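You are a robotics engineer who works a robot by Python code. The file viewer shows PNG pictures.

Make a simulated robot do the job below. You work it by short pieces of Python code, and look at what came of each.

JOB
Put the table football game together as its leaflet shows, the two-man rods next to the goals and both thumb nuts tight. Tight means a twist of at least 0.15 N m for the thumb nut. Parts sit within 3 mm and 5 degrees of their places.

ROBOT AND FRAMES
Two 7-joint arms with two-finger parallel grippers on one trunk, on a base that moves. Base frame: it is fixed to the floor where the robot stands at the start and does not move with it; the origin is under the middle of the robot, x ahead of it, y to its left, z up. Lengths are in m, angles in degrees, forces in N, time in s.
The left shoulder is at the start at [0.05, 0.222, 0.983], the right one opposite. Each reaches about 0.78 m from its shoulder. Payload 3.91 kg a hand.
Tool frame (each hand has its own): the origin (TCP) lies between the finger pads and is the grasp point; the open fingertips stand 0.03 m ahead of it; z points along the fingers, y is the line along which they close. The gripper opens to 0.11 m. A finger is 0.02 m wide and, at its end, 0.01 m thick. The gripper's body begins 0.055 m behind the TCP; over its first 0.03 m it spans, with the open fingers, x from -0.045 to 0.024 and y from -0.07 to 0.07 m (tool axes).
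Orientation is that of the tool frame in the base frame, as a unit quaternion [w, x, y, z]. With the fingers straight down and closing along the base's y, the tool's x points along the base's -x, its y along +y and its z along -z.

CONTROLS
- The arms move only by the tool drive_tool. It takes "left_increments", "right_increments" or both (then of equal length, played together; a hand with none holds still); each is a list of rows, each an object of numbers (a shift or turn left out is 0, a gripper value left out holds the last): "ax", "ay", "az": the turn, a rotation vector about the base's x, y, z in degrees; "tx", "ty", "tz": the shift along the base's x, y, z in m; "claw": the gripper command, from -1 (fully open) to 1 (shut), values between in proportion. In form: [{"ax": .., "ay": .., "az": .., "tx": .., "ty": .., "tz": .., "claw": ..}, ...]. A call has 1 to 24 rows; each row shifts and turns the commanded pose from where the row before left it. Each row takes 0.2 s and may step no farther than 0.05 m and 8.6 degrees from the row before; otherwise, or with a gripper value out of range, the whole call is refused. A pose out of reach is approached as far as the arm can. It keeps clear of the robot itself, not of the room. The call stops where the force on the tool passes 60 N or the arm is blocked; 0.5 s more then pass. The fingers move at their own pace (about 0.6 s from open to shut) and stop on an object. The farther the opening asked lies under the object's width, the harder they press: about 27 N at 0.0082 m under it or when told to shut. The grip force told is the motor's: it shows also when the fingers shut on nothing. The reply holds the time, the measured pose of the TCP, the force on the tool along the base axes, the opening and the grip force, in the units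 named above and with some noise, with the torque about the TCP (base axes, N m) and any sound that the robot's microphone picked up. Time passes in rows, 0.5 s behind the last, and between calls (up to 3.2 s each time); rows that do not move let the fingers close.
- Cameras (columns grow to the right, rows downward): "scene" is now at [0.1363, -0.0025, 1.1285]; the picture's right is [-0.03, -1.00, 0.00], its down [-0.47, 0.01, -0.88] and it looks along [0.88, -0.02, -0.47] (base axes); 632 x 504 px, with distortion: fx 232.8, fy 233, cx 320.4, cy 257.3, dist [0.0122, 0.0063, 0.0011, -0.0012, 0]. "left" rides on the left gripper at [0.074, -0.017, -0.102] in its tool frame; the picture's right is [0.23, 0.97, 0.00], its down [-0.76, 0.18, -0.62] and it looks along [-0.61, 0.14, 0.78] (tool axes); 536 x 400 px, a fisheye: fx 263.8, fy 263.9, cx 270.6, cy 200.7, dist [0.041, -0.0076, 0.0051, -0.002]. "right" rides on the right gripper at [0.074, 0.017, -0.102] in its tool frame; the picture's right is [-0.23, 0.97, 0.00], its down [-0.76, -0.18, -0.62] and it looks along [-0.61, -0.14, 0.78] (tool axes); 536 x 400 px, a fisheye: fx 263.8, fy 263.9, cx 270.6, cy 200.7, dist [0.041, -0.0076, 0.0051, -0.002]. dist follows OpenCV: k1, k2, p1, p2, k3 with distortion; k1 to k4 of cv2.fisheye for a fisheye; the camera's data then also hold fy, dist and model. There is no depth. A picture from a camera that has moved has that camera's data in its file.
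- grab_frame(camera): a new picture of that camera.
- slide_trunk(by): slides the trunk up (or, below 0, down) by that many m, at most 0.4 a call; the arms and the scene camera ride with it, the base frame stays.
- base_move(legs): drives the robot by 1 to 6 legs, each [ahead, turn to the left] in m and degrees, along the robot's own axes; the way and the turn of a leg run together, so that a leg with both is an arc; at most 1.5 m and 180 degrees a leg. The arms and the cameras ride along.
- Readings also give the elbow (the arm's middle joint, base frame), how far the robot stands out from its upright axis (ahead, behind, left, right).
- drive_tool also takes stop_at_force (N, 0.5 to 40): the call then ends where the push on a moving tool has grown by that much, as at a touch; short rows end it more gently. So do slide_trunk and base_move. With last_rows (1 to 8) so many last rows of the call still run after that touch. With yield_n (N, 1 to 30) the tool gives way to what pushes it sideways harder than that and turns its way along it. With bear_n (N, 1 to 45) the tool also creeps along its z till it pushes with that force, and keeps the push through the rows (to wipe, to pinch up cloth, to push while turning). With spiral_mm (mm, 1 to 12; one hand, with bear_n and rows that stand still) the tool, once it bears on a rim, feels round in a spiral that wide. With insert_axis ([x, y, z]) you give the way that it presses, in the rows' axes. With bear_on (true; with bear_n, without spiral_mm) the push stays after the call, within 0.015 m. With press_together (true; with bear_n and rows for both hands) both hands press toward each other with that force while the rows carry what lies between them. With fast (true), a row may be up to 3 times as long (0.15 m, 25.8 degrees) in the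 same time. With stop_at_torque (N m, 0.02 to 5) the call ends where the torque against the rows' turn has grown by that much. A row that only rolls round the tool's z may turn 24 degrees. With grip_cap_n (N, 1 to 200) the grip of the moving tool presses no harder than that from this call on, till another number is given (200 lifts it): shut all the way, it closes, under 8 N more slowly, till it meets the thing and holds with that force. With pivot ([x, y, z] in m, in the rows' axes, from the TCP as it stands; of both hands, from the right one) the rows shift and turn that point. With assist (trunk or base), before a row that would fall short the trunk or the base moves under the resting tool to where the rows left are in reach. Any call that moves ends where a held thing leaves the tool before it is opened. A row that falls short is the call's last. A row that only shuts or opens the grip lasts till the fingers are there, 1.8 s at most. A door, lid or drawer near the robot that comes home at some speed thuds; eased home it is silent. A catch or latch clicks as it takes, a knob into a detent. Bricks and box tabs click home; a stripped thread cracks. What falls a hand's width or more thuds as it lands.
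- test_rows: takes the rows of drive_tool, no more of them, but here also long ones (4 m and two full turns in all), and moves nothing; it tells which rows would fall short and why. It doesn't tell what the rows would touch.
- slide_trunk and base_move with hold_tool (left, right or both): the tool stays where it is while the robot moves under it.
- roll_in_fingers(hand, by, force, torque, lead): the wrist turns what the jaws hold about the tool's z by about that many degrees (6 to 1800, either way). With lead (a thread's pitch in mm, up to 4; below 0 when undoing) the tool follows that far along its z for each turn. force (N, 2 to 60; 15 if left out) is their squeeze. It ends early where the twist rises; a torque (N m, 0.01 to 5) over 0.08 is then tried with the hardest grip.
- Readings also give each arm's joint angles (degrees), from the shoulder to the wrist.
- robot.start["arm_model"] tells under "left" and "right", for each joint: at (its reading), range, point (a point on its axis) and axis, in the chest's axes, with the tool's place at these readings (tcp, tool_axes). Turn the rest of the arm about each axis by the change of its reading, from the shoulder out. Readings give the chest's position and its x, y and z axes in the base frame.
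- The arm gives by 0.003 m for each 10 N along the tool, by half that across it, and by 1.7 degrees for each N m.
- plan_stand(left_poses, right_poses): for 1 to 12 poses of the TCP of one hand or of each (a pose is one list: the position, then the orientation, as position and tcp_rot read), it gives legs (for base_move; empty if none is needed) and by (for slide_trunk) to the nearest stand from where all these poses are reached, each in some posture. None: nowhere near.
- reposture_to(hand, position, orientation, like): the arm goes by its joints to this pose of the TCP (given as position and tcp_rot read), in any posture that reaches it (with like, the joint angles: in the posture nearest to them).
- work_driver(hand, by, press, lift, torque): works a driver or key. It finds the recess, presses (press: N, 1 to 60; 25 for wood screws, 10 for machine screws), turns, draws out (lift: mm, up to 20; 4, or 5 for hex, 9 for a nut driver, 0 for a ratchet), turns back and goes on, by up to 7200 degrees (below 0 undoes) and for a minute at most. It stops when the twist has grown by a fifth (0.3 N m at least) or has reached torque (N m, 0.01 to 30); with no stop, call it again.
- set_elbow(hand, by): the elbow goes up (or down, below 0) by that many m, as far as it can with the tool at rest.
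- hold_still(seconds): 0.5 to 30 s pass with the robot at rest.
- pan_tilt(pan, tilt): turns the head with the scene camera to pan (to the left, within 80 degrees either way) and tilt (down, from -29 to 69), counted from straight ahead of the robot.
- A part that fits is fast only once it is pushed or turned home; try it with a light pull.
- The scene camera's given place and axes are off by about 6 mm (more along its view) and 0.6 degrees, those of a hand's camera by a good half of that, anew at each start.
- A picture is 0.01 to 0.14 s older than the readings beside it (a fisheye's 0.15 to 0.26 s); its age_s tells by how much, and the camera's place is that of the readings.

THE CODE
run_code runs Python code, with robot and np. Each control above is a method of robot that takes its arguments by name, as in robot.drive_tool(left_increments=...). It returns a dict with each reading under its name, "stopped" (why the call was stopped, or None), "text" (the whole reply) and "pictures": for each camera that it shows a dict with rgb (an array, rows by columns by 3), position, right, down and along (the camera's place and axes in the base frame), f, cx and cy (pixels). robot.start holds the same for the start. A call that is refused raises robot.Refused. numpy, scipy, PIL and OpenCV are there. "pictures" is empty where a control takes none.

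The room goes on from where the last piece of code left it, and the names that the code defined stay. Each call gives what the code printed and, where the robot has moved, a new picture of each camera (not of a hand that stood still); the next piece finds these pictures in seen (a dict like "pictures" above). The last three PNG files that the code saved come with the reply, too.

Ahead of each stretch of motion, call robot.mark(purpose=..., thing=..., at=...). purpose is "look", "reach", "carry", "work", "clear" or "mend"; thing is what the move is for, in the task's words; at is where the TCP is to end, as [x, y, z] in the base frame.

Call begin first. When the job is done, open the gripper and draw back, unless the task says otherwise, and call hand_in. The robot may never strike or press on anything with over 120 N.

Request:
begin()

```text
The code runs in /workdir/runs/start0.
t: 0.0
left_position: [0.3301, 0.2335, 1.1015]
left_tcp_rot: [0.0, -0.001, 1.0, 0.001]
left_contact_force: [0.2, -0.5, 0.1]
left_moment: [0.0, 0.01, 0.04]
left_gripper_width: 0.1102
left_gripper_force: 0.0
left_joint angles: [-9.5, 141.1, 43.2, 97.6, 144.8, -101.4, 38.6]
left_elbow: [0.1059, 0.4, 1.2198]
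right_position: [0.3964, -0.0768, 1.0127]
right_tcp_rot: [0.0, 0.0, 1.0, 0.0]
right_contact_force: [0.6, 0.3, -0.8]
right_moment: [0.0, 0.0, -0.01]
right_gripper_width: 0.11
right_gripper_force: 0.0
right_joint angles: [107.6, 23.4, -70.2, 92.3, -71.0, 115.2, -104.0]
right_elbow: [0.313, -0.3246, 1.0748]
trunk travel left (down, up): [-0.225, 0.257]
robot x, y, heading: [0.0016, -0.0024, -0.0]
stands out: [0.441, 0.293, 0.473, 0.391]
chest position: [-0.0019, 0.0001, 0.9844]
chest axes: [[1.0, 0.0, 0.0], [0.0, 1.0, 0.0], [0.0, 0.0, 1.0]]
head pan, tilt: [-1.5, 28.1]
at 0 s; pictures: scene, right, left
```

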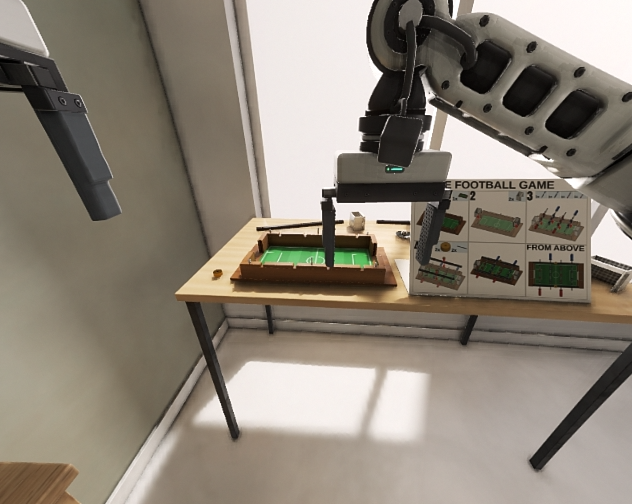

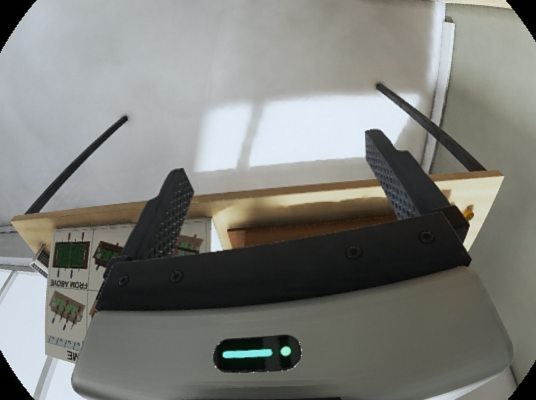

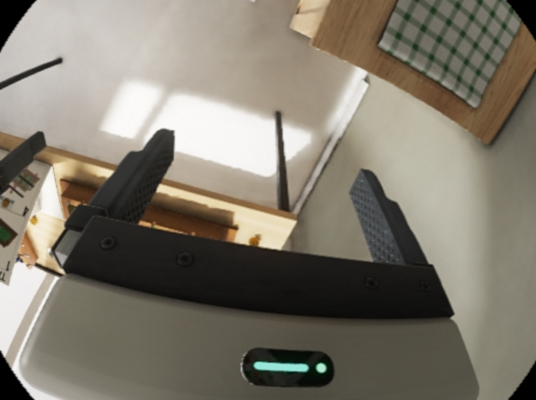

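```python
from PIL import Image
import cv2, json
print(robot.start.keys())
print(robot.start['arm_model'])
p=robot.start['pictures']['scene']
print({k:v for k,v in p.items() if k!='rgb'})
def crop(p,box,s,name):
    im=Image.fromarray(p['rgb'] if isinstance(p,dict) else p).crop(box)
    im=im.resize((int(im.width*s),int(im.height*s)),Image.LANCZOS); im.save(name)
crop(p,(400,170,632,320),5,'a.png')
crop(p,(170,190,430,320),5,'b.png')
```

```text
dict_keys(['stopped', 'text', 't', 'left_position', 'left_tcp_rot', 'left_contact_force', 'left_moment', 'left_gripper_width', 'left_gripper_force', 'left_joint angles', 'left_elbow', 'right_position', 'right_tcp_rot', 'right_contact_force', 'right_moment', 'right_gripper_width', 'right_gripper_force', 'right_joint angles', 'right_elbow', 'trunk travel left (down, up)', 'robot x, y, heading', 'stands out', 'chest position', 'chest axes', 'head pan, tilt', 'pictures', 'arm_model'])
{'left': {'at': [-9.48, 141.09, 43.17, 97.65, 144.81, -101.45, 38.64], 'range': [[-66.0, 170.0], [-23.0, 147.0], [-147.0, 147.0], [2.0, 144.0], [-164.0, 164.0], [-115.0, 115.0], [-172.0, 172.0]], 'point': [[0.05, 0.1578, 0.0], [0.05, 0.2222, 0.0], [0.0614, 0.2783, 0.0685], [0.104, 0.3985, 0.2345], [0.1792, 0.3532, 0.2688], [0.3292, 0.2335, 0.3078], [0.3293, 0.2335, 0.2528]], 'axis': [[0.0, -1.0, 0.0], [0.9863, 0.0, -0.1647], [-0.1282, -0.6281, -0.7675], [0.5993, 0.5675, -0.5646], [-0.7661, 0.6112, -0.1988], [-0.6236, -0.7817, -0.0003], [-0.0005, 0.0, 1.0]], 'slides': [False, False, False, False, False, False, False], 'tcp': [0.3293, 0.2335, 0.1178], 'tool_axes': [[-1.0, -0.0011, -0.0005], [-0.0011, 1.0, 0.0], [0.0005, 0.0, -1.0]]}, 'right': {'at': [107.63, 23.43, -70.17, 92.27, -70.97, 115.16, -103.98], 'range': [[-66.0, 170.0], [-23.0, 147.0], [-147.0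, 147.0], [2.0, 144.0], [-164.0, 164.0], [-115.0, 115.0], [-172.0, 172.0]], 'point': [[0.05, -0.1578, 0.0], [0.05, -0.2222, 0.0], [0.1281, -0.2577, 0.0248], [0.3153, -0.3233, 0.0914], [0.3532, -0.2497, 0.1365], [0.396, -0.0777, 0.2198], [0.396, -0.0777, 0.1648]], 'axis': [[0.0, -1.0, 0.0], [0.3028, 0.0, -0.953], [0.8744, -0.3977, 0.2779], [-0.4135, -0.3113, 0.8557], [0.2189, 0.8782, 0.4253], [-0.9703, 0.2418, 0.0002], [-0.0001, 0.0001, -1.0]], 'slides': [False, False, False, False, False, False, False], 'tcp': [0.396, -0.0777, 0.0298], 'tool_axes': [[-1.0, 0.0003, 0.0001], [0.0003, 1.0, 0.0001], [-0.0001, 0.0001, -1.0]]}}
{'position': array([ 0.1363, -0.0025,  1.1285]), 'right': array([-0.0266, -0.9996,  0.    ]), 'down': array([-0.4702,  0.0125, -0.8825]), 'along': array([ 0.8822, -0.0235, -0.4703]), 'f': 232.8, 'cx': 320.4, 'cy': 257.3, 'fy': 233.0, 'dist': array([ 0.0122,  0.0063,  0.0011, -0.0012,  0.    ]), 'model': 'radial', 'age_s': 0.045}
at 0 s; pictures: a.png, b.png
```

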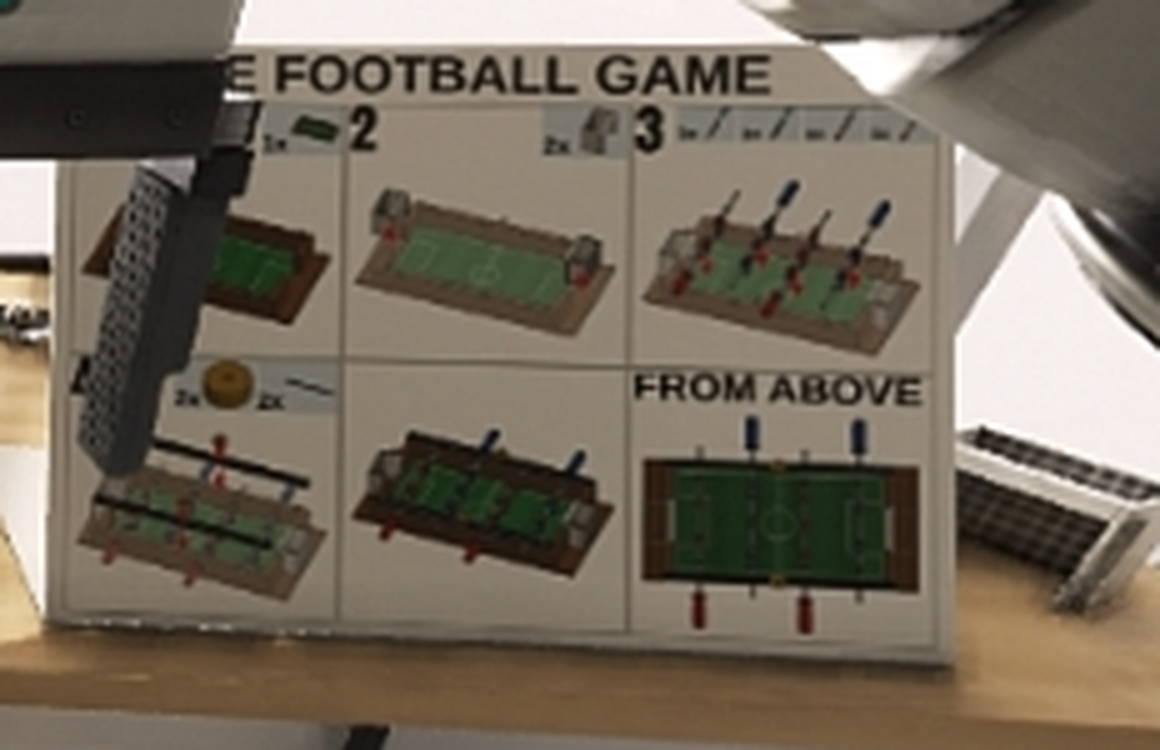

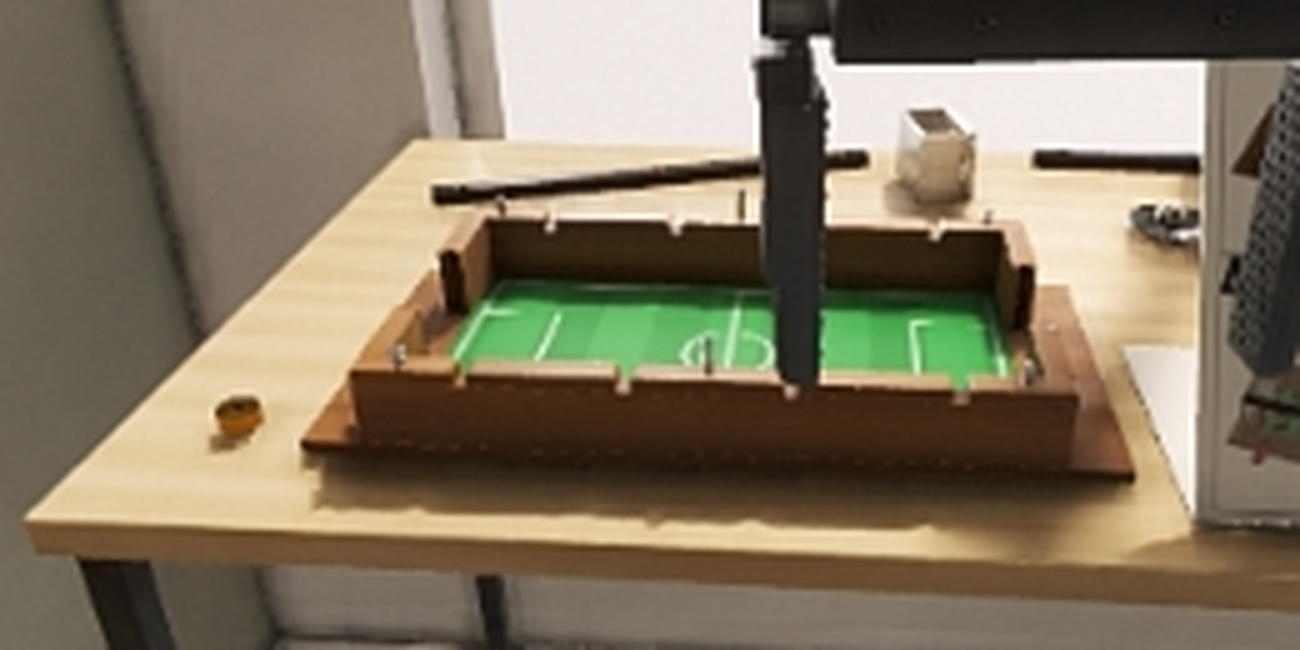

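```python
from scipy.spatial.transform import Rotation as Rot
np.set_printoptions(precision=4,suppress=True,linewidth=160)
def Kof(p): return np.array([[p['f'],0,p['cx']],[0,p.get('fy',p['f']),p['cy']],[0,0,1.]])
def Rof(p): return np.array([p['right'],p['down'],p['along']]).T
def ray(p,u,v):
    pt=np.array([[[u,v]]],float)
    if p['model']=='radial': n=cv2.undistortPoints(pt,Kof(p),np.array(p['dist']))[0,0]
    else: n=cv2.fisheye.undistortPoints(pt,Kof(p),np.array(p['dist'][:4]))[0,0]
    d=Rof(p)@np.array([n[0],n[1],1.]); return d/np.linalg.norm(d)
def onz(p,u,v,z):
    d=ray(p,u,v); o=np.array(p['position']); return o+d*(z-o[2])/d[2]
def proj(p,P):
    P=np.atleast_2d(np.array(P,float)); c=(P-np.array(p['position']))@Rof(p)
    if p['model']=='radial': return cv2.projectPoints(c.reshape(-1,1,3),np.zeros(3),np.zeros(3),Kof(p),np.array(p['dist']))[0].reshape(-1,2)
    return cv2.fisheye.projectPoints(c.reshape(-1,1,3),np.zeros(3),np.zeros(3),Kof(p),np.array(p['dist'][:4]))[0].reshape(-1,2)
def tri(obs):
    A=np.zeros((3,3));b=np.zeros(3)
    for p,u,v in obs:
        d=ray(p,u,v);M=np.eye(3)-np.outer(d,d);A+=M;b+=M@np.array(p['position'])
    X=np.linalg.solve(A,b)
    return X,[np.round(proj(p,X)[0]-[u,v],1) for p,u,v in obs]
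S0=robot.start['pictures']
p=S0['scene']
print(S0['left']['model'])
print(onz(p,236,437,0),onz(p,535,467,0),onz(p,270,333,0),onz(p,463,343,0))
print(tri([(p,176,294),(S0['right'],503,176),(S0['left'],295,220)]))
print(tri([(p,217,272),(S0['right'],468,213),(S0['left'],255,239)]))
for z in (.7,.75,.8):
  print(z,[onz(p,u,v,z) for u,v in [(176,294),(253,218),(632,313),(231,279),(397,285),(410,294),(590,303)]])
```

```text
fisheye
[0.6651 0.3363 0.    ] [ 0.5467 -0.8287  0.    ] [1.2346 0.2902 0.    ] [ 1.1258 -0.8965  0.    ]
(array([0.6502, 0.3675, 0.7505]), [array([-0.3, -0.2]), array([-0.3, -0.2]), array([-0.1,  0.1])])
(array([0.7251, 0.2849, 0.7644]), [array([-0.2,  1.8]), array([1. , 0.6]), array([-1.1,  1.2])])
0.7 [array([0.7181, 0.4157, 0.7   ]), array([1.4275, 0.3481, 0.7   ]), array([ 0.6083, -0.8394,  0.7   ]), array([0.7951, 0.277 , 0.7   ]), array([ 0.7457, -0.2639,  0.7   ]), array([ 0.698 , -0.2881,  0.7   ]), array([ 0.6486, -0.7765,  0.7   ])]
0.75 [array([0.6502, 0.3669, 0.75  ]), array([1.2769, 0.3072, 0.75  ]), array([ 0.5532, -0.7418,  0.75  ]), array([0.7182, 0.2444, 0.75  ]), array([ 0.6746, -0.2334,  0.75  ]), array([ 0.6324, -0.2548,  0.75  ]), array([ 0.5888, -0.6862,  0.75  ])]
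0.8 [array([0.5823, 0.3181, 0.8   ]), array([1.1262, 0.2663, 0.8   ]), array([ 0.4981, -0.6441,  0.8   ]), array([0.6414, 0.2118, 0.8   ]), array([ 0.6035, -0.2029,  0.8   ]), array([ 0.5669, -0.2214,  0.8   ]), array([ 0.5291, -0.5959,  0.8   ])]
at 0 s; pictures: none, as the robot has not moved
```

```python
def q2R(q): return Rot.from_quat([q[1],q[2],q[3],q[0]])
def R2q(R):
    q=R.as_quat(); return [float(q[3]),float(q[0]),float(q[1]),float(q[2])]
ST={'r':robot.start}
def keep(r): ST['r']=r; return r
def pose(h): 
    r=ST['r']; return np.array(r[h+'_position']), q2R(r[h+'_tcp_rot'])
def rows_between(P0,R0,P1,R1,claw=None,step=0.045,ang=8.0,n=None):
    d=np.array(P1)-np.array(P0); rv=(R1*R0.inv()).as_rotvec(degrees=True)
    if n is None: n=max(1,int(np.ceil(np.linalg.norm(d)/step)),int(np.ceil(np.linalg.norm(rv)/ang)))
    out=[]
    for i in range(n):
        row=dict(tx=float(d[0]/n),ty=float(d[1]/n),tz=float(d[2]/n),ax=float(rv[0]/n),ay=float(rv[1]/n),az=float(rv[2]/n))
        if claw is not None: row['claw']=float(claw)
        out.append(row)
    return out
P,R=pose('right')
rows=rows_between(P,R,[0.28,-0.38,1.10],R)
print(robot.test_rows(right_increments=rows)['text'])
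```

```text
right hand would fall short: row 7, 8 (row 7: joint 1, 6 at its end (1 is at the shoulder); short by 0.018 m and 0.0 degrees; another posture of the arm reaches the last pose; with assist the robot looks for a place from which the rows are in reach)
at 0 s; pictures: scene
```

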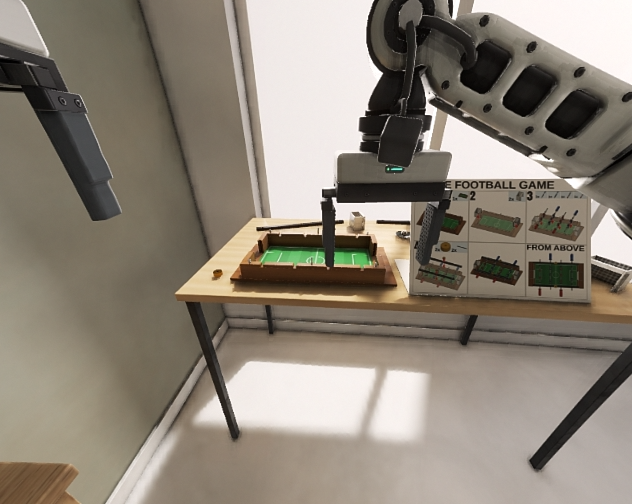

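```python
from scipy.optimize import least_squares
AM=robot.start['arm_model']
def fk(h,q,full=False):
    m=AM[h]; Rm=np.eye(3); t=np.zeros(3); pts=[]
    for i in range(7):
        a=np.array(m['axis'][i]);a/=np.linalg.norm(a);pt=np.array(m['point'][i])
        pts.append(Rm@pt+t)
        Ri=Rot.from_rotvec(a*np.radians(q[i]-m['at'][i])).as_matrix()
        t=Rm@(pt-Ri@pt)+t; Rm=Rm@Ri
    P=Rm@np.array(m['tcp'])+t; Ra=Rm@np.array(m['tool_axes']).T
    return (P,Ra,pts) if full else (P,Ra)
def ik(h,P,R,q0,w=0.0005):
    # P,R in chest frame
    rg=np.array(AM[h]['range']); R=R.as_matrix() if isinstance(R,Rot) else R
    mid=rg.mean(1);half=(rg[:,1]-rg[:,0])/2
    def f(q):
        p,r=fk(h,q)
        return np.r_[(p-P)*10,Rot.from_matrix(r@R.T).as_rotvec()*2,w*20*((q-mid)/half)**3]
    s=least_squares(f,np.clip(q0,rg[:,0]+.1,rg[:,1]-.1),bounds=(rg[:,0],rg[:,1]),max_nfev=60)
    return s.x,np.linalg.norm(s.fun[:3])/10,np.degrees(np.linalg.norm(s.fun[3:6])/2)
for h in('left','right'):
    P,Ra,pts=fk(h,AM[h]['at'],True)
    print(h,np.linalg.norm(pts[3]-pts[1]),np.linalg.norm(pts[5]-pts[3]),np.linalg.norm(P-pts[5]))
    print(fk(h,[0]*7,True))
Rdown=q2R([0,0,1,0])
for tgt in ([0.30,-0.36,1.0],[0.30,-0.40,0.98],[0.33,-0.42,1.0],[0.25,-0.42,0.95],[0.3,-0.3,0.85]):
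    print(tgt,robot.test_rows(right_increments=rows_between(*pose('right'),tgt,Rdown))['text'])
```

```text
left 0.29830846451282605 0.2886397928214334 0.19000002631578766
(array([ 0.0502,  0.2221, -0.7756]), array([[-1.    ,  0.0001,  0.0001],
       [ 0.0001,  1.    , -0.0001],
       [-0.0001, -0.0001, -1.    ]]), [array([0.05  , 0.1578, 0.    ]), array([0.05  , 0.2222, 0.    ]), array([ 0.05  ,  0.2222, -0.0893]), array([ 0.0701,  0.2221, -0.2976]), array([ 0.0501,  0.2221, -0.3898]), array([ 0.0502,  0.2221, -0.5856]), array([ 0.0502,  0.2221, -0.6406])])
right 0.29826038959271817 0.28864928546594393 0.19
(array([ 0.0499, -0.2223, -0.7755]), array([[-1.    ,  0.0002,  0.0002],
       [ 0.0002,  1.    ,  0.    ],
       [-0.0002,  0.    , -1.    ]]), [array([ 0.05  , -0.1578,  0.    ]), array([ 0.05  , -0.2222,  0.    ]), array([ 0.05  , -0.2222, -0.0893]), array([ 0.07  , -0.2222, -0.2976]), array([ 0.0499, -0.2222, -0.3897]), array([ 0.0499, -0.2223, -0.5855]), array([ 0.0499, -0.2223, -0.6405])])
[0.3, -0.36, 1.0] every row is in reach
[0.3, -0.4, 0.98] right hand would fall short: row 8 (row 8: joint 1, 6 at its end (1 is at the shoulder); short by 0.009 m and 0.0 degrees; another posture of the arm reaches the last pose; with assist the robot looks for a place from which the rows are in reach)
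[0.33, -0.42, 1.0] every row is in reach
[0.25, -0.42, 0.95] right hand would fall short: row 8, 9 (row 8: joint 1, 6 at its end (1 is at the shoulder); short by 0.024 m and 0.0 degrees; another posture of the arm reaches the last pose; with assist the robot looks for a place from which the rows are in reach)
[0.3, -0.3, 0.85] every row is in reach
at 0 s; pictures: scene
```

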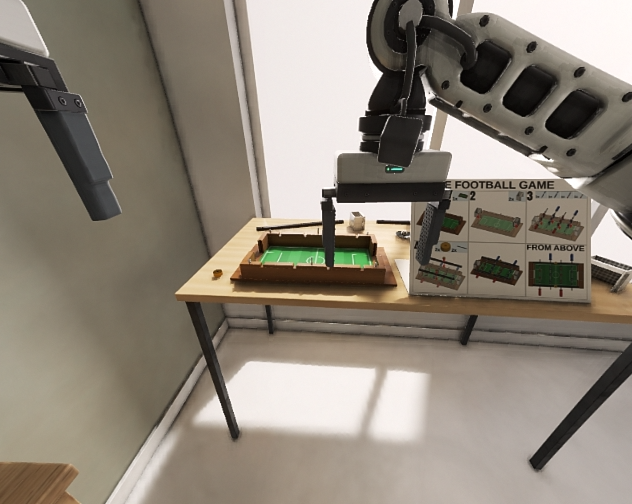

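```python
tgt=[0.31,-0.39,1.0]
rows=rows_between(*pose('right'),tgt,Rdown)
t=robot.test_rows(right_increments=rows)['text'];print(t)
if 'every row' in t:
    robot.mark(purpose='look',thing='leaflet',at=tgt)
    r=keep(robot.drive_tool(right_increments=rows));print(r['text'])
    S1=robot.grab_frame(camera='scene')['pictures']['scene']
    crop(S1,(400,170,632,320),6,'a.png')
```

```text
every row is in reach
t: 2.2
left_position: [0.3302, 0.2336, 1.1013]
left_tcp_rot: [0.0, -0.001, 1.0, 0.001]
left_contact_force: [-0.2, 0.6, -0.3]
left_moment: [-0.05, 0.0, 0.02]
left_gripper_width: 0.1102
left_gripper_force: 0.1
left_joint angles: [-9.5, 141.0, 43.1, 97.9, 144.7, -101.2, 38.7]
left_elbow: [0.1051, 0.3968, 1.2173]
right_position: [0.3094, -0.3908, 0.9985]
right_tcp_rot: [0.0, -0.001, 1.0, 0.002]
right_contact_force: [0.3, 0.0, -0.5]
right_moment: [-0.02, -0.01, -0.01]
right_gripper_width: 0.11
right_gripper_force: 0.1
right_joint angles: [166.9, 77.5, -133.8, 109.3, -65.3, 115.4, -148.6]
right_elbow: [0.077, -0.5085, 1.0555]
right joints allow a turn about the tool's z of: [320.0, -20.0]
trunk travel left (down, up): [-0.225, 0.257]
robot x, y, heading: [0.0016, -0.0024, -0.0]
stands out: [0.377, 0.293, 0.474, 0.575]
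chest position: [0.0012, 0.0003, 0.9835]
chest axes: [[1.0, 0.0001, -0.0001], [-0.0001, 1.0, -0.0001], [0.0001, 0.0001, 1.0]]
head pan, tilt: [-1.5, 28.1]
at 2 s; pictures: scene, right, a.png
```

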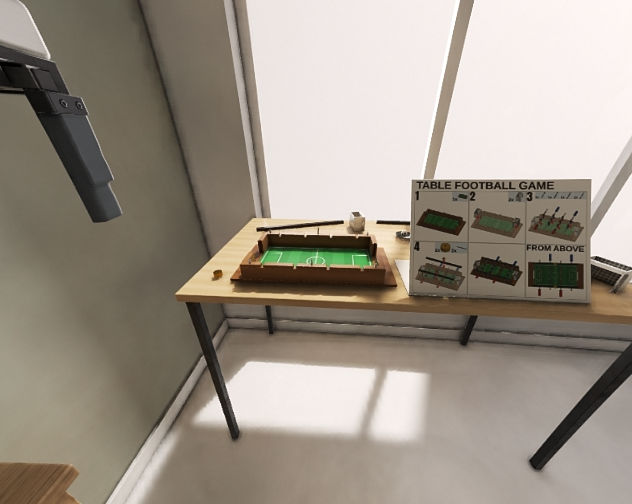

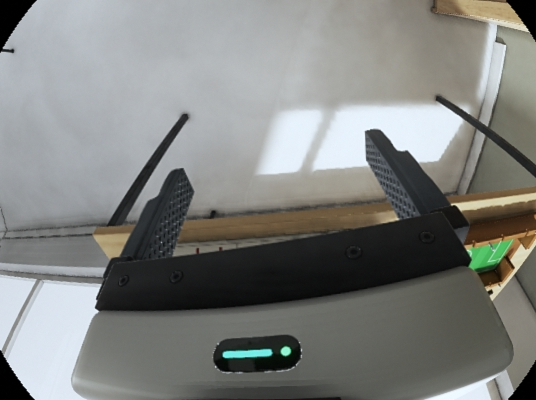

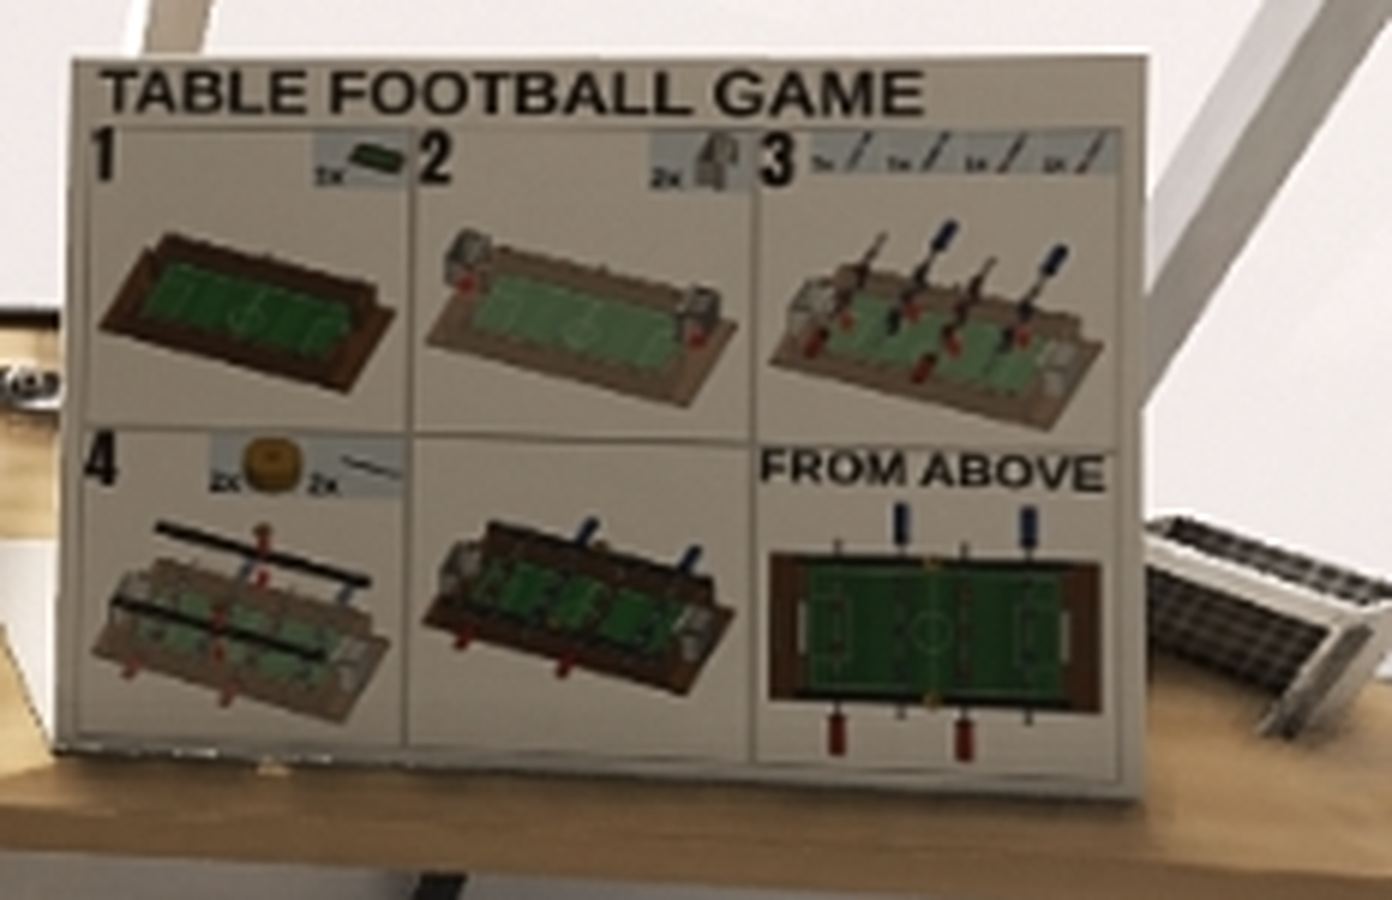

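```python
def avg(cam,n=6):
    ps=[robot.grab_frame(camera=cam)['pictures'][cam] for i in range(n)]
    p=dict(ps[-1]); p['rgb']=np.clip(np.mean([q['rgb'].astype(float) for q in ps],0)+.5,0,255).astype(np.uint8)
    for k in('position','right','down','along'): p[k]=np.mean([q[k] for q in ps],0)
    return p
S1=avg('scene')
robot.mark(purpose='look',thing='parts behind the leaflet',at=[0.31,-0.39,1.24])
r=keep(robot.slide_trunk(by=0.24));print(r['text'])
S2=avg('scene')
crop(S2,(170,220,632,420),3,'a.png')
Image.fromarray(S2['rgb']).save('b.png')
```

```text
t: 5.7
left_position: [0.33, 0.2337, 1.341]
left_tcp_rot: [0.0, -0.001, 1.0, 0.001]
left_contact_force: [-0.7, 0.9, 0.0]
left_moment: [-0.02, 0.0, 0.01]
left_gripper_width: 0.1102
left_gripper_force: 0.0
left_joint angles: [-9.4, 141.2, 43.0, 97.6, 144.9, -101.4, 38.6]
left_elbow: [0.1063, 0.3963, 1.4563]
right_position: [0.3098, -0.39, 1.239]
right_tcp_rot: [0.001, 0.0, 1.0, 0.001]
right_contact_force: [0.8, -0.6, -0.3]
right_moment: [-0.01, -0.01, -0.03]
right_gripper_width: 0.11
right_gripper_force: 0.0
right_joint angles: [167.2, 77.1, -134.0, 109.2, -65.2, 115.4, -148.5]
right_elbow: [0.0817, -0.5085, 1.2985]
trunk travel left (down, up): [-0.465, 0.017]
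robot x, y, heading: [0.0016, -0.0024, -0.0]
stands out: [0.377, 0.293, 0.473, 0.575]
chest position: [-0.0001, -0.0003, 1.2225]
chest axes: [[1.0, 0.0, 0.0], [0.0, 1.0, 0.0], [0.0, 0.0, 1.0]]
head pan, tilt: [-1.5, 28.1]
at 6 s; pictures: scene, right, left, a.png, b.png
```

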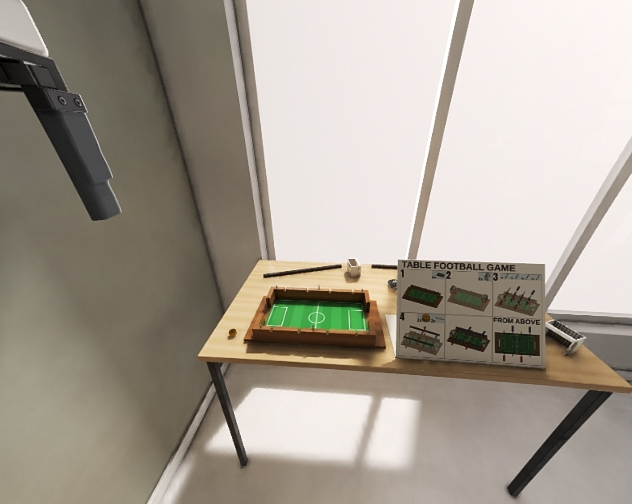

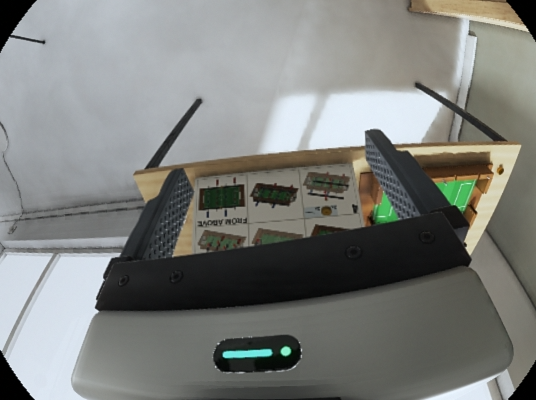

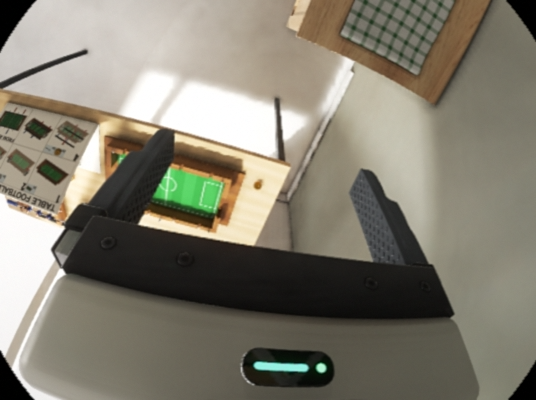

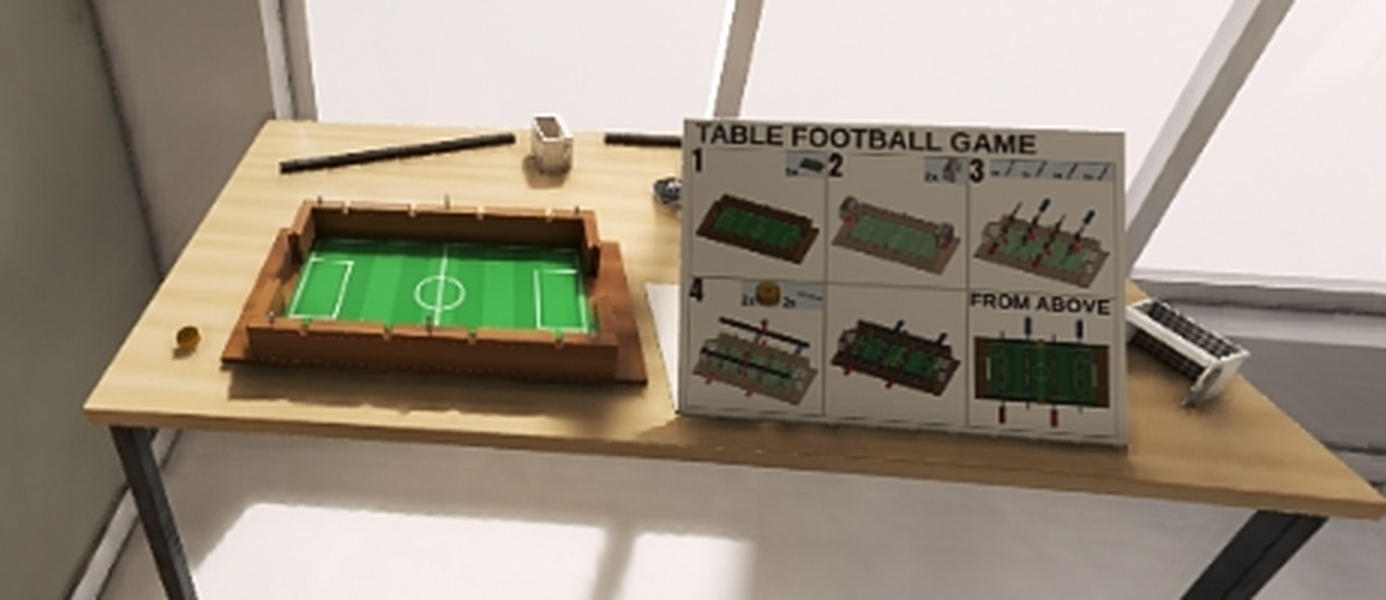

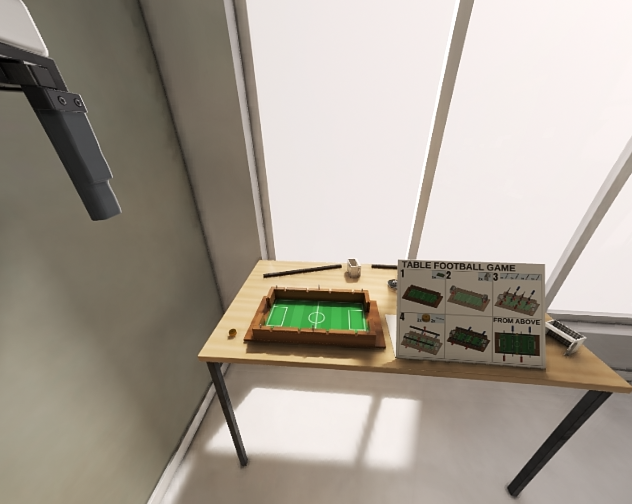

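```python
for nm,a,b in [('tabFL',(176,294),(198.5,356)),('tabBL',(253,218),(259,260)),('leafTL',(412,179.5),(398,260)),('leafTR',(591,179),(545,264)),('leafBL',(409,295),(396,358)),('leafBR',(590,303),(545.5,368.5)),('gameFL',(230.5,278.5),(244,340)),('gameFR',(396.5,285),(385,347)),('nut',(217.5,272),(232.3,332))]:
    print(nm,tri([(S1,*a),(S2,*b)]))
print(onz(S2,631,388,.75),onz(S2,545,313,.75))
robot.mark(purpose='look',thing='table and parts',at=[0.31,-0.39,1.24])
r=keep(robot.pan_tilt(pan=-12,tilt=55));print(r['text'])
S3=avg('scene')
```

```text
tabFL (array([0.6448, 0.3623, 0.7555]), [array([ 0.3, -0.1]), array([-0.2,  0.1])])
tabBL (array([1.2599, 0.3026, 0.7568]), [array([ 0., -0.]), array([-0., -0.])])
leafTL (array([ 0.7587, -0.2574,  1.0232]), [array([ 0.3, -0. ]), array([-0.2, -0. ])])
leafTR (array([ 0.7208, -0.6774,  1.0253]), [array([ 0.2, -0. ]), array([-0.2, -0.1])])
leafBL (array([ 0.6174, -0.2461,  0.7593]), [array([0.4, 0.1]), array([-0.4, -0.1])])
leafBR (array([ 0.573 , -0.6632,  0.7642]), [array([0.4, 0.1]), array([-0.3, -0.2])])
gameFL (array([0.6869, 0.2316, 0.7735]), [array([ 0.3, -0.1]), array([-0.2,  0.1])])
gameFR (array([ 0.6516, -0.2219,  0.7675]), [array([-0.1, -0. ]), array([0., 0.])])
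nut (array([0.7232, 0.2802, 0.773 ]), [array([ 0.2, -0.1]), array([-0.2,  0.1])])
[ 0.5274 -0.8516  0.75  ] [ 0.8174 -0.8883  0.75  ]
t: 7.0
left_position: [0.3299, 0.2336, 1.3414]
left_tcp_rot: [0.0, -0.001, 1.0, 0.001]
left_contact_force: [-0.9, -0.9, -0.1]
left_moment: [-0.03, 0.0, -0.02]
left_gripper_width: 0.1102
left_gripper_force: 0.0
left_joint angles: [-9.4, 141.2, 43.1, 97.6, 144.9, -101.5, 38.6]
left_elbow: [0.1063, 0.3963, 1.4563]
right_position: [0.3098, -0.39, 1.2395]
right_tcp_rot: [0.001, 0.0, 1.0, 0.001]
right_contact_force: [1.1, -0.5, 0.1]
right_moment: [-0.03, 0.0, 0.02]
right_gripper_width: 0.11
right_gripper_force: 0.0
right_joint angles: [167.2, 77.1, -134.0, 109.1, -65.1, 115.4, -148.5]
right_elbow: [0.0815, -0.5101, 1.2999]
trunk travel left (down, up): [-0.465, 0.017]
robot x, y, heading: [0.0016, -0.0024, -0.0]
stands out: [0.377, 0.293, 0.473, 0.575]
chest position: [-0.0001, -0.0003, 1.2226]
chest axes: [[1.0, 0.0, 0.0], [0.0, 1.0, 0.0], [0.0, 0.0, 1.0]]
head pan, tilt: [-12.0, 55.0]
at 7 s; pictures: scene
```

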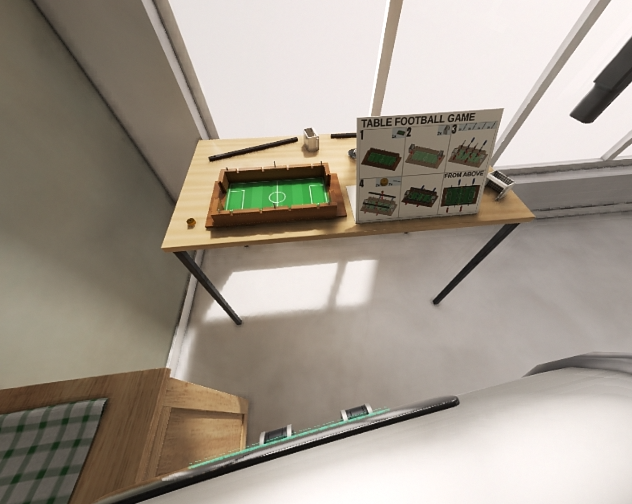

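```python
print(S3['position'],S3['along'])
for uv in [(330,416),(455,398),(200,466),(110,497),(275,428),(357,406),(600,355)]:
    print(uv,onz(S3,*uv,0),onz(S3,*uv,0.3),onz(S3,*uv,0.75))
print(onz(S3,168,368,.75),onz(S3,247,400,.6),onz(S3,247,400,.45))
crop(S3,(100,330,632,504),2.5,'a.png')
```

```text
[ 0.1138 -0.0157  1.3265] [ 0.5616 -0.1196 -0.8187]
(330, 416) [ 0.1274 -0.0652  0.    ] [ 0.1244 -0.054   0.3   ] [ 0.1197 -0.0372  0.75  ]
(455, 398) [ 0.0735 -0.6759  0.    ] [ 0.0826 -0.5266  0.3   ] [ 0.0963 -0.3026  0.75  ]
(200, 466) [0.0796 0.5097 0.    ] [0.0873 0.3909 0.3   ] [0.0989 0.2127 0.75  ]
(110, 497) [0.0694 0.8406 0.    ] [0.0794 0.647  0.3   ] [0.0945 0.3565 0.75  ]
(275, 428) [0.1372 0.1905 0.    ] [0.1319 0.1439 0.3   ] [0.124  0.0739 0.75  ]
(357, 406) [ 0.1385 -0.2006  0.    ] [ 0.1329 -0.1588  0.3   ] [ 0.1245 -0.0961  0.75  ]
(600, 355) [ 0.1067 -1.519   0.    ] [ 0.1083 -1.179   0.3   ] [ 0.1107 -0.669   0.75  ]
[0.2839 0.2979 0.75  ] [0.2016 0.1641 0.6   ] [0.2197 0.2013 0.45  ]
at 7 s; pictures: a.png
```

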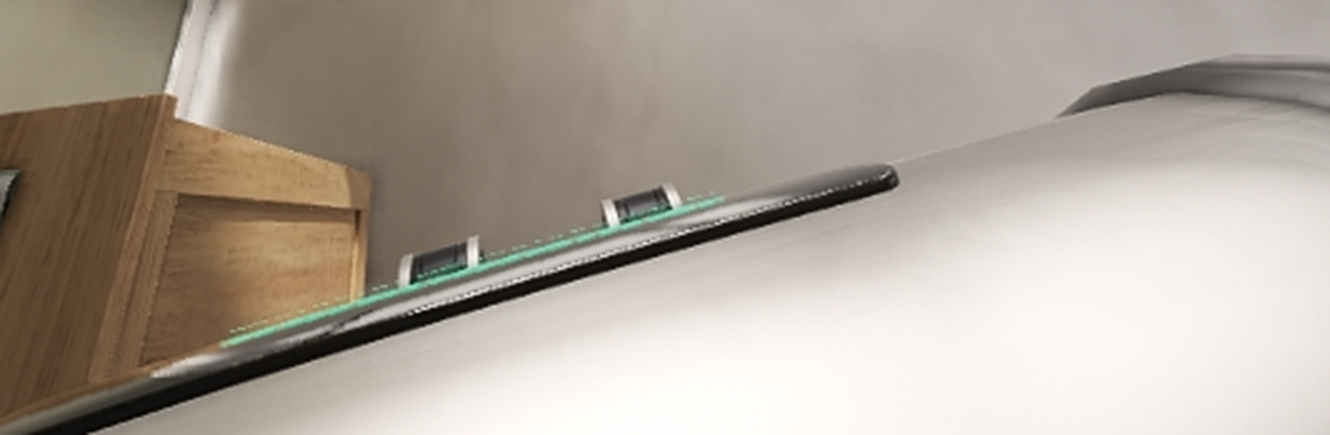

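```python
print(tri([(S1,76,468),(S3,168,368)]), onz(S3,247,400,0), onz(S3,246,445,0))
robot.mark(purpose='reach',thing='goals (drive up to the table)',at=[0.66,-0.39,1.24])
r=keep(robot.base_move(legs=[[0.35,0]]));print(r['text'])
S4=avg('scene')
crop(S4,(130,80,632,400),3,'a.png')
```

```text
(array([0.2789, 0.2836, 0.7747]), [array([-2.8,  2.7]), array([ 0.6, -1.2])]) [0.274  0.3127 0.    ] [0.1054 0.3204 0.    ]
t: 9.4
left_position: [0.6778, 0.2343, 1.3417]
left_tcp_rot: [0.001, -0.001, 1.0, 0.001]
left_contact_force: [-0.7, 1.3, -0.2]
left_moment: [-0.04, 0.01, 0.0]
left_gripper_width: 0.1102
left_gripper_force: 0.0
left_joint angles: [-9.4, 141.2, 43.1, 97.5, 144.9, -101.5, 38.5]
left_elbow: [0.4543, 0.3964, 1.4589]
right_position: [0.6593, -0.3904, 1.2378]
right_tcp_rot: [0.001, 0.0, 1.0, 0.001]
right_contact_force: [-0.2, 0.5, 0.1]
right_moment: [0.0, -0.02, 0.0]
right_gripper_width: 0.11
right_gripper_force: 0.2
right_joint angles: [167.2, 77.0, -134.0, 109.1, -65.1, 115.4, -148.5]
right_elbow: [0.4291, -0.5063, 1.2975]
trunk travel left (down, up): [-0.464, 0.018]
robot x, y, heading: [0.3483, -0.0018, -0.0]
stands out: [0.376, 0.293, 0.473, 0.575]
chest position: [0.3494, 0.0009, 1.222]
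chest axes: [[1.0, 0.0, 0.0008], [0.0, 1.0, 0.0], [-0.0008, 0.0, 1.0]]
head pan, tilt: [-12.0, 55.0]
at 9 s; pictures: scene, right, left, a.png
```

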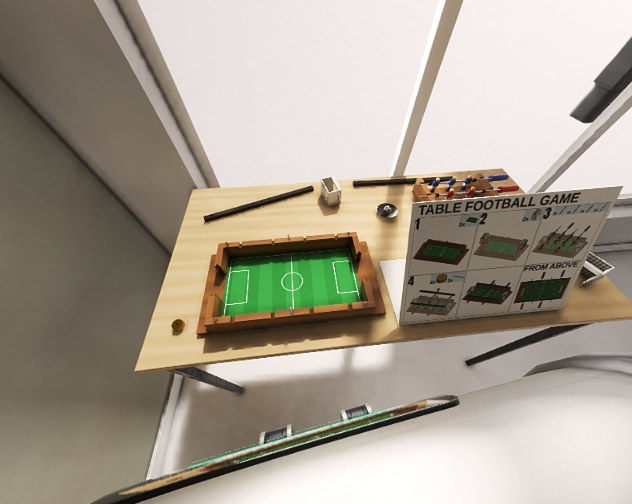

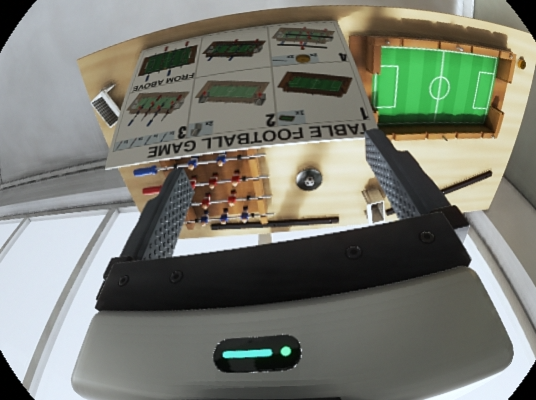

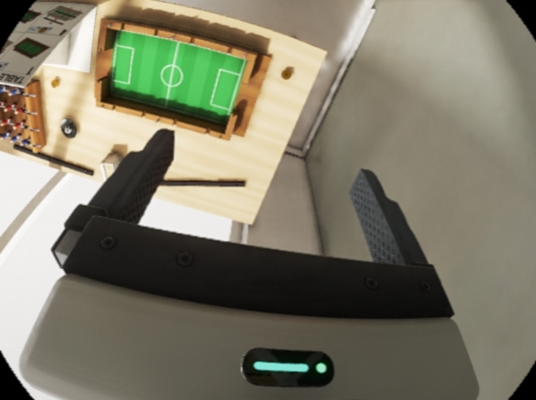

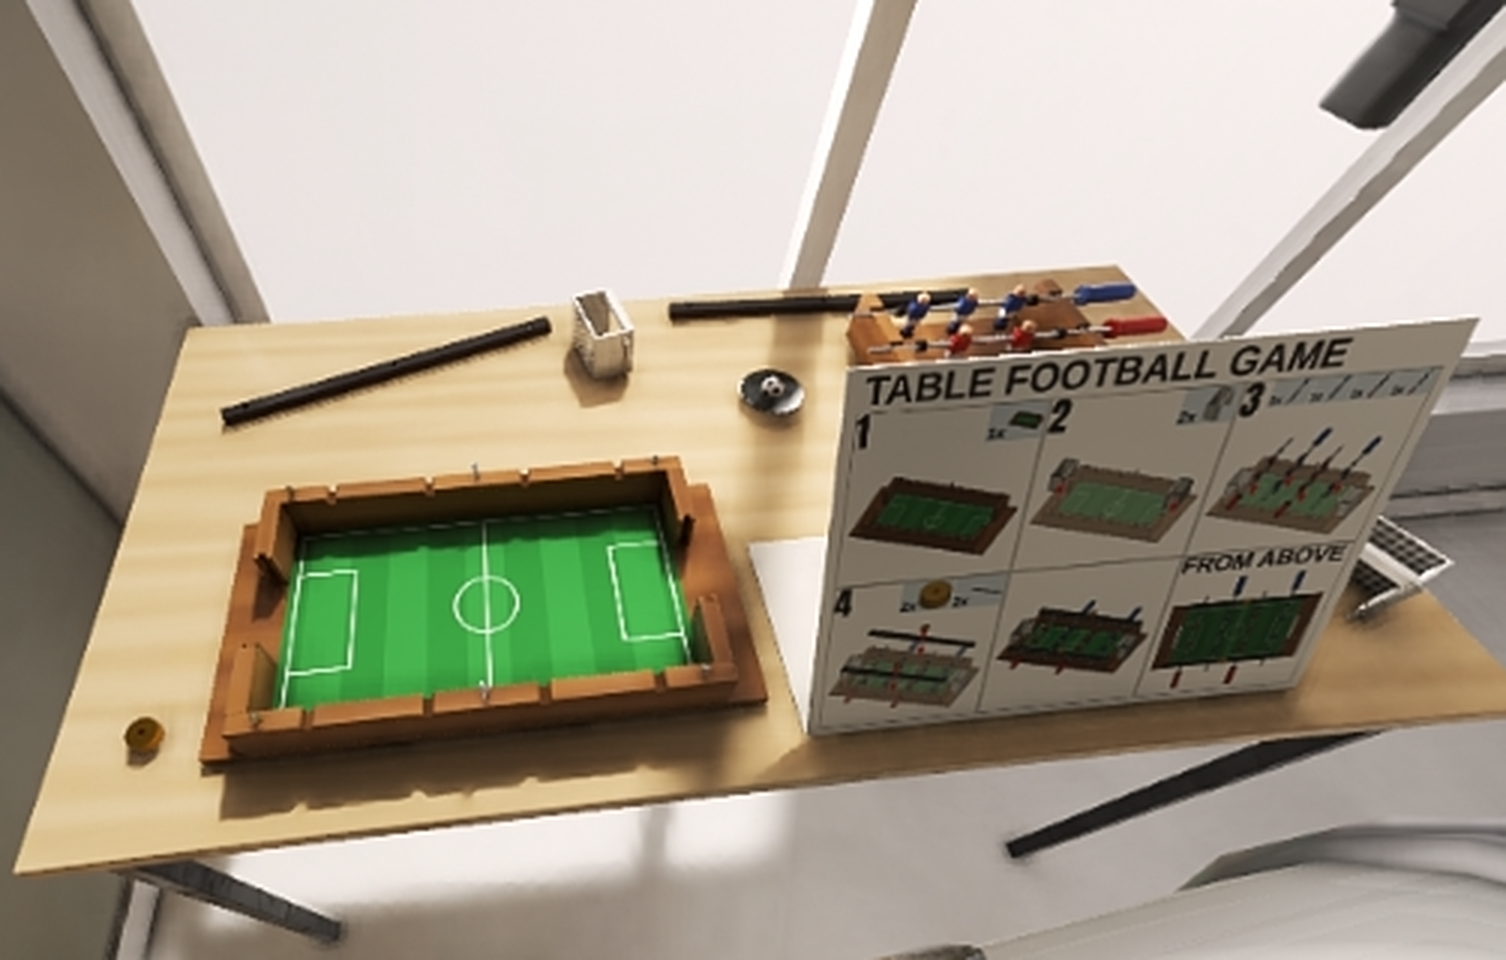

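```python
R4=avg('right');L4=avg('left')
def ortho(p,z,x0,x1,y0,y1,res,name=None,grid=0.05):
    xs=np.arange(x1,x0,-res);ys=np.arange(y1,y0,-res)
    X,Y=np.meshgrid(xs,ys,indexing='ij')
    uv=proj(p,np.c_[X.ravel(),Y.ravel(),np.full(X.size,z)]).reshape(X.shape+(2,)).astype(np.float32)
    im=cv2.remap(p['rgb'],uv[...,0],uv[...,1],cv2.INTER_CUBIC)
    im=np.ascontiguousarray(im)
    if grid:
        for x in np.arange(np.ceil(x0/grid)*grid,x1,grid):
            for y in np.arange(np.ceil(y0/grid)*grid,y1,grid):
                cv2.drawMarker(im,(int(round((y1-y)/res)),int(round((x1-x)/res))),(255,0,255),cv2.MARKER_CROSS,7,1)
            cv2.putText(im,'%.3f'%x if grid<.05 else '%.2f'%x,(0,int((x1-x)/res)+4),0,0.4,(0,255,255),1)
        for y in np.arange(np.ceil(y0/grid)*grid,y1,grid):
            cv2.putText(im,'%.2f'%y,(int((y1-y)/res)-15,12),0,0.4,(0,255,255),1)
    if name: Image.fromarray(im).save(name)
    return im
ortho(R4,0.76,0.5,1.3,-0.95,0.42,0.001,'a.png')
ortho(L4,0.76,0.5,1.3,-0.95,0.42,0.001,'b.png')
crop(R4,(70,60,400,250),4.5,'c.png')
```

```text
at 9 s; pictures: a.png, b.png, c.png
```

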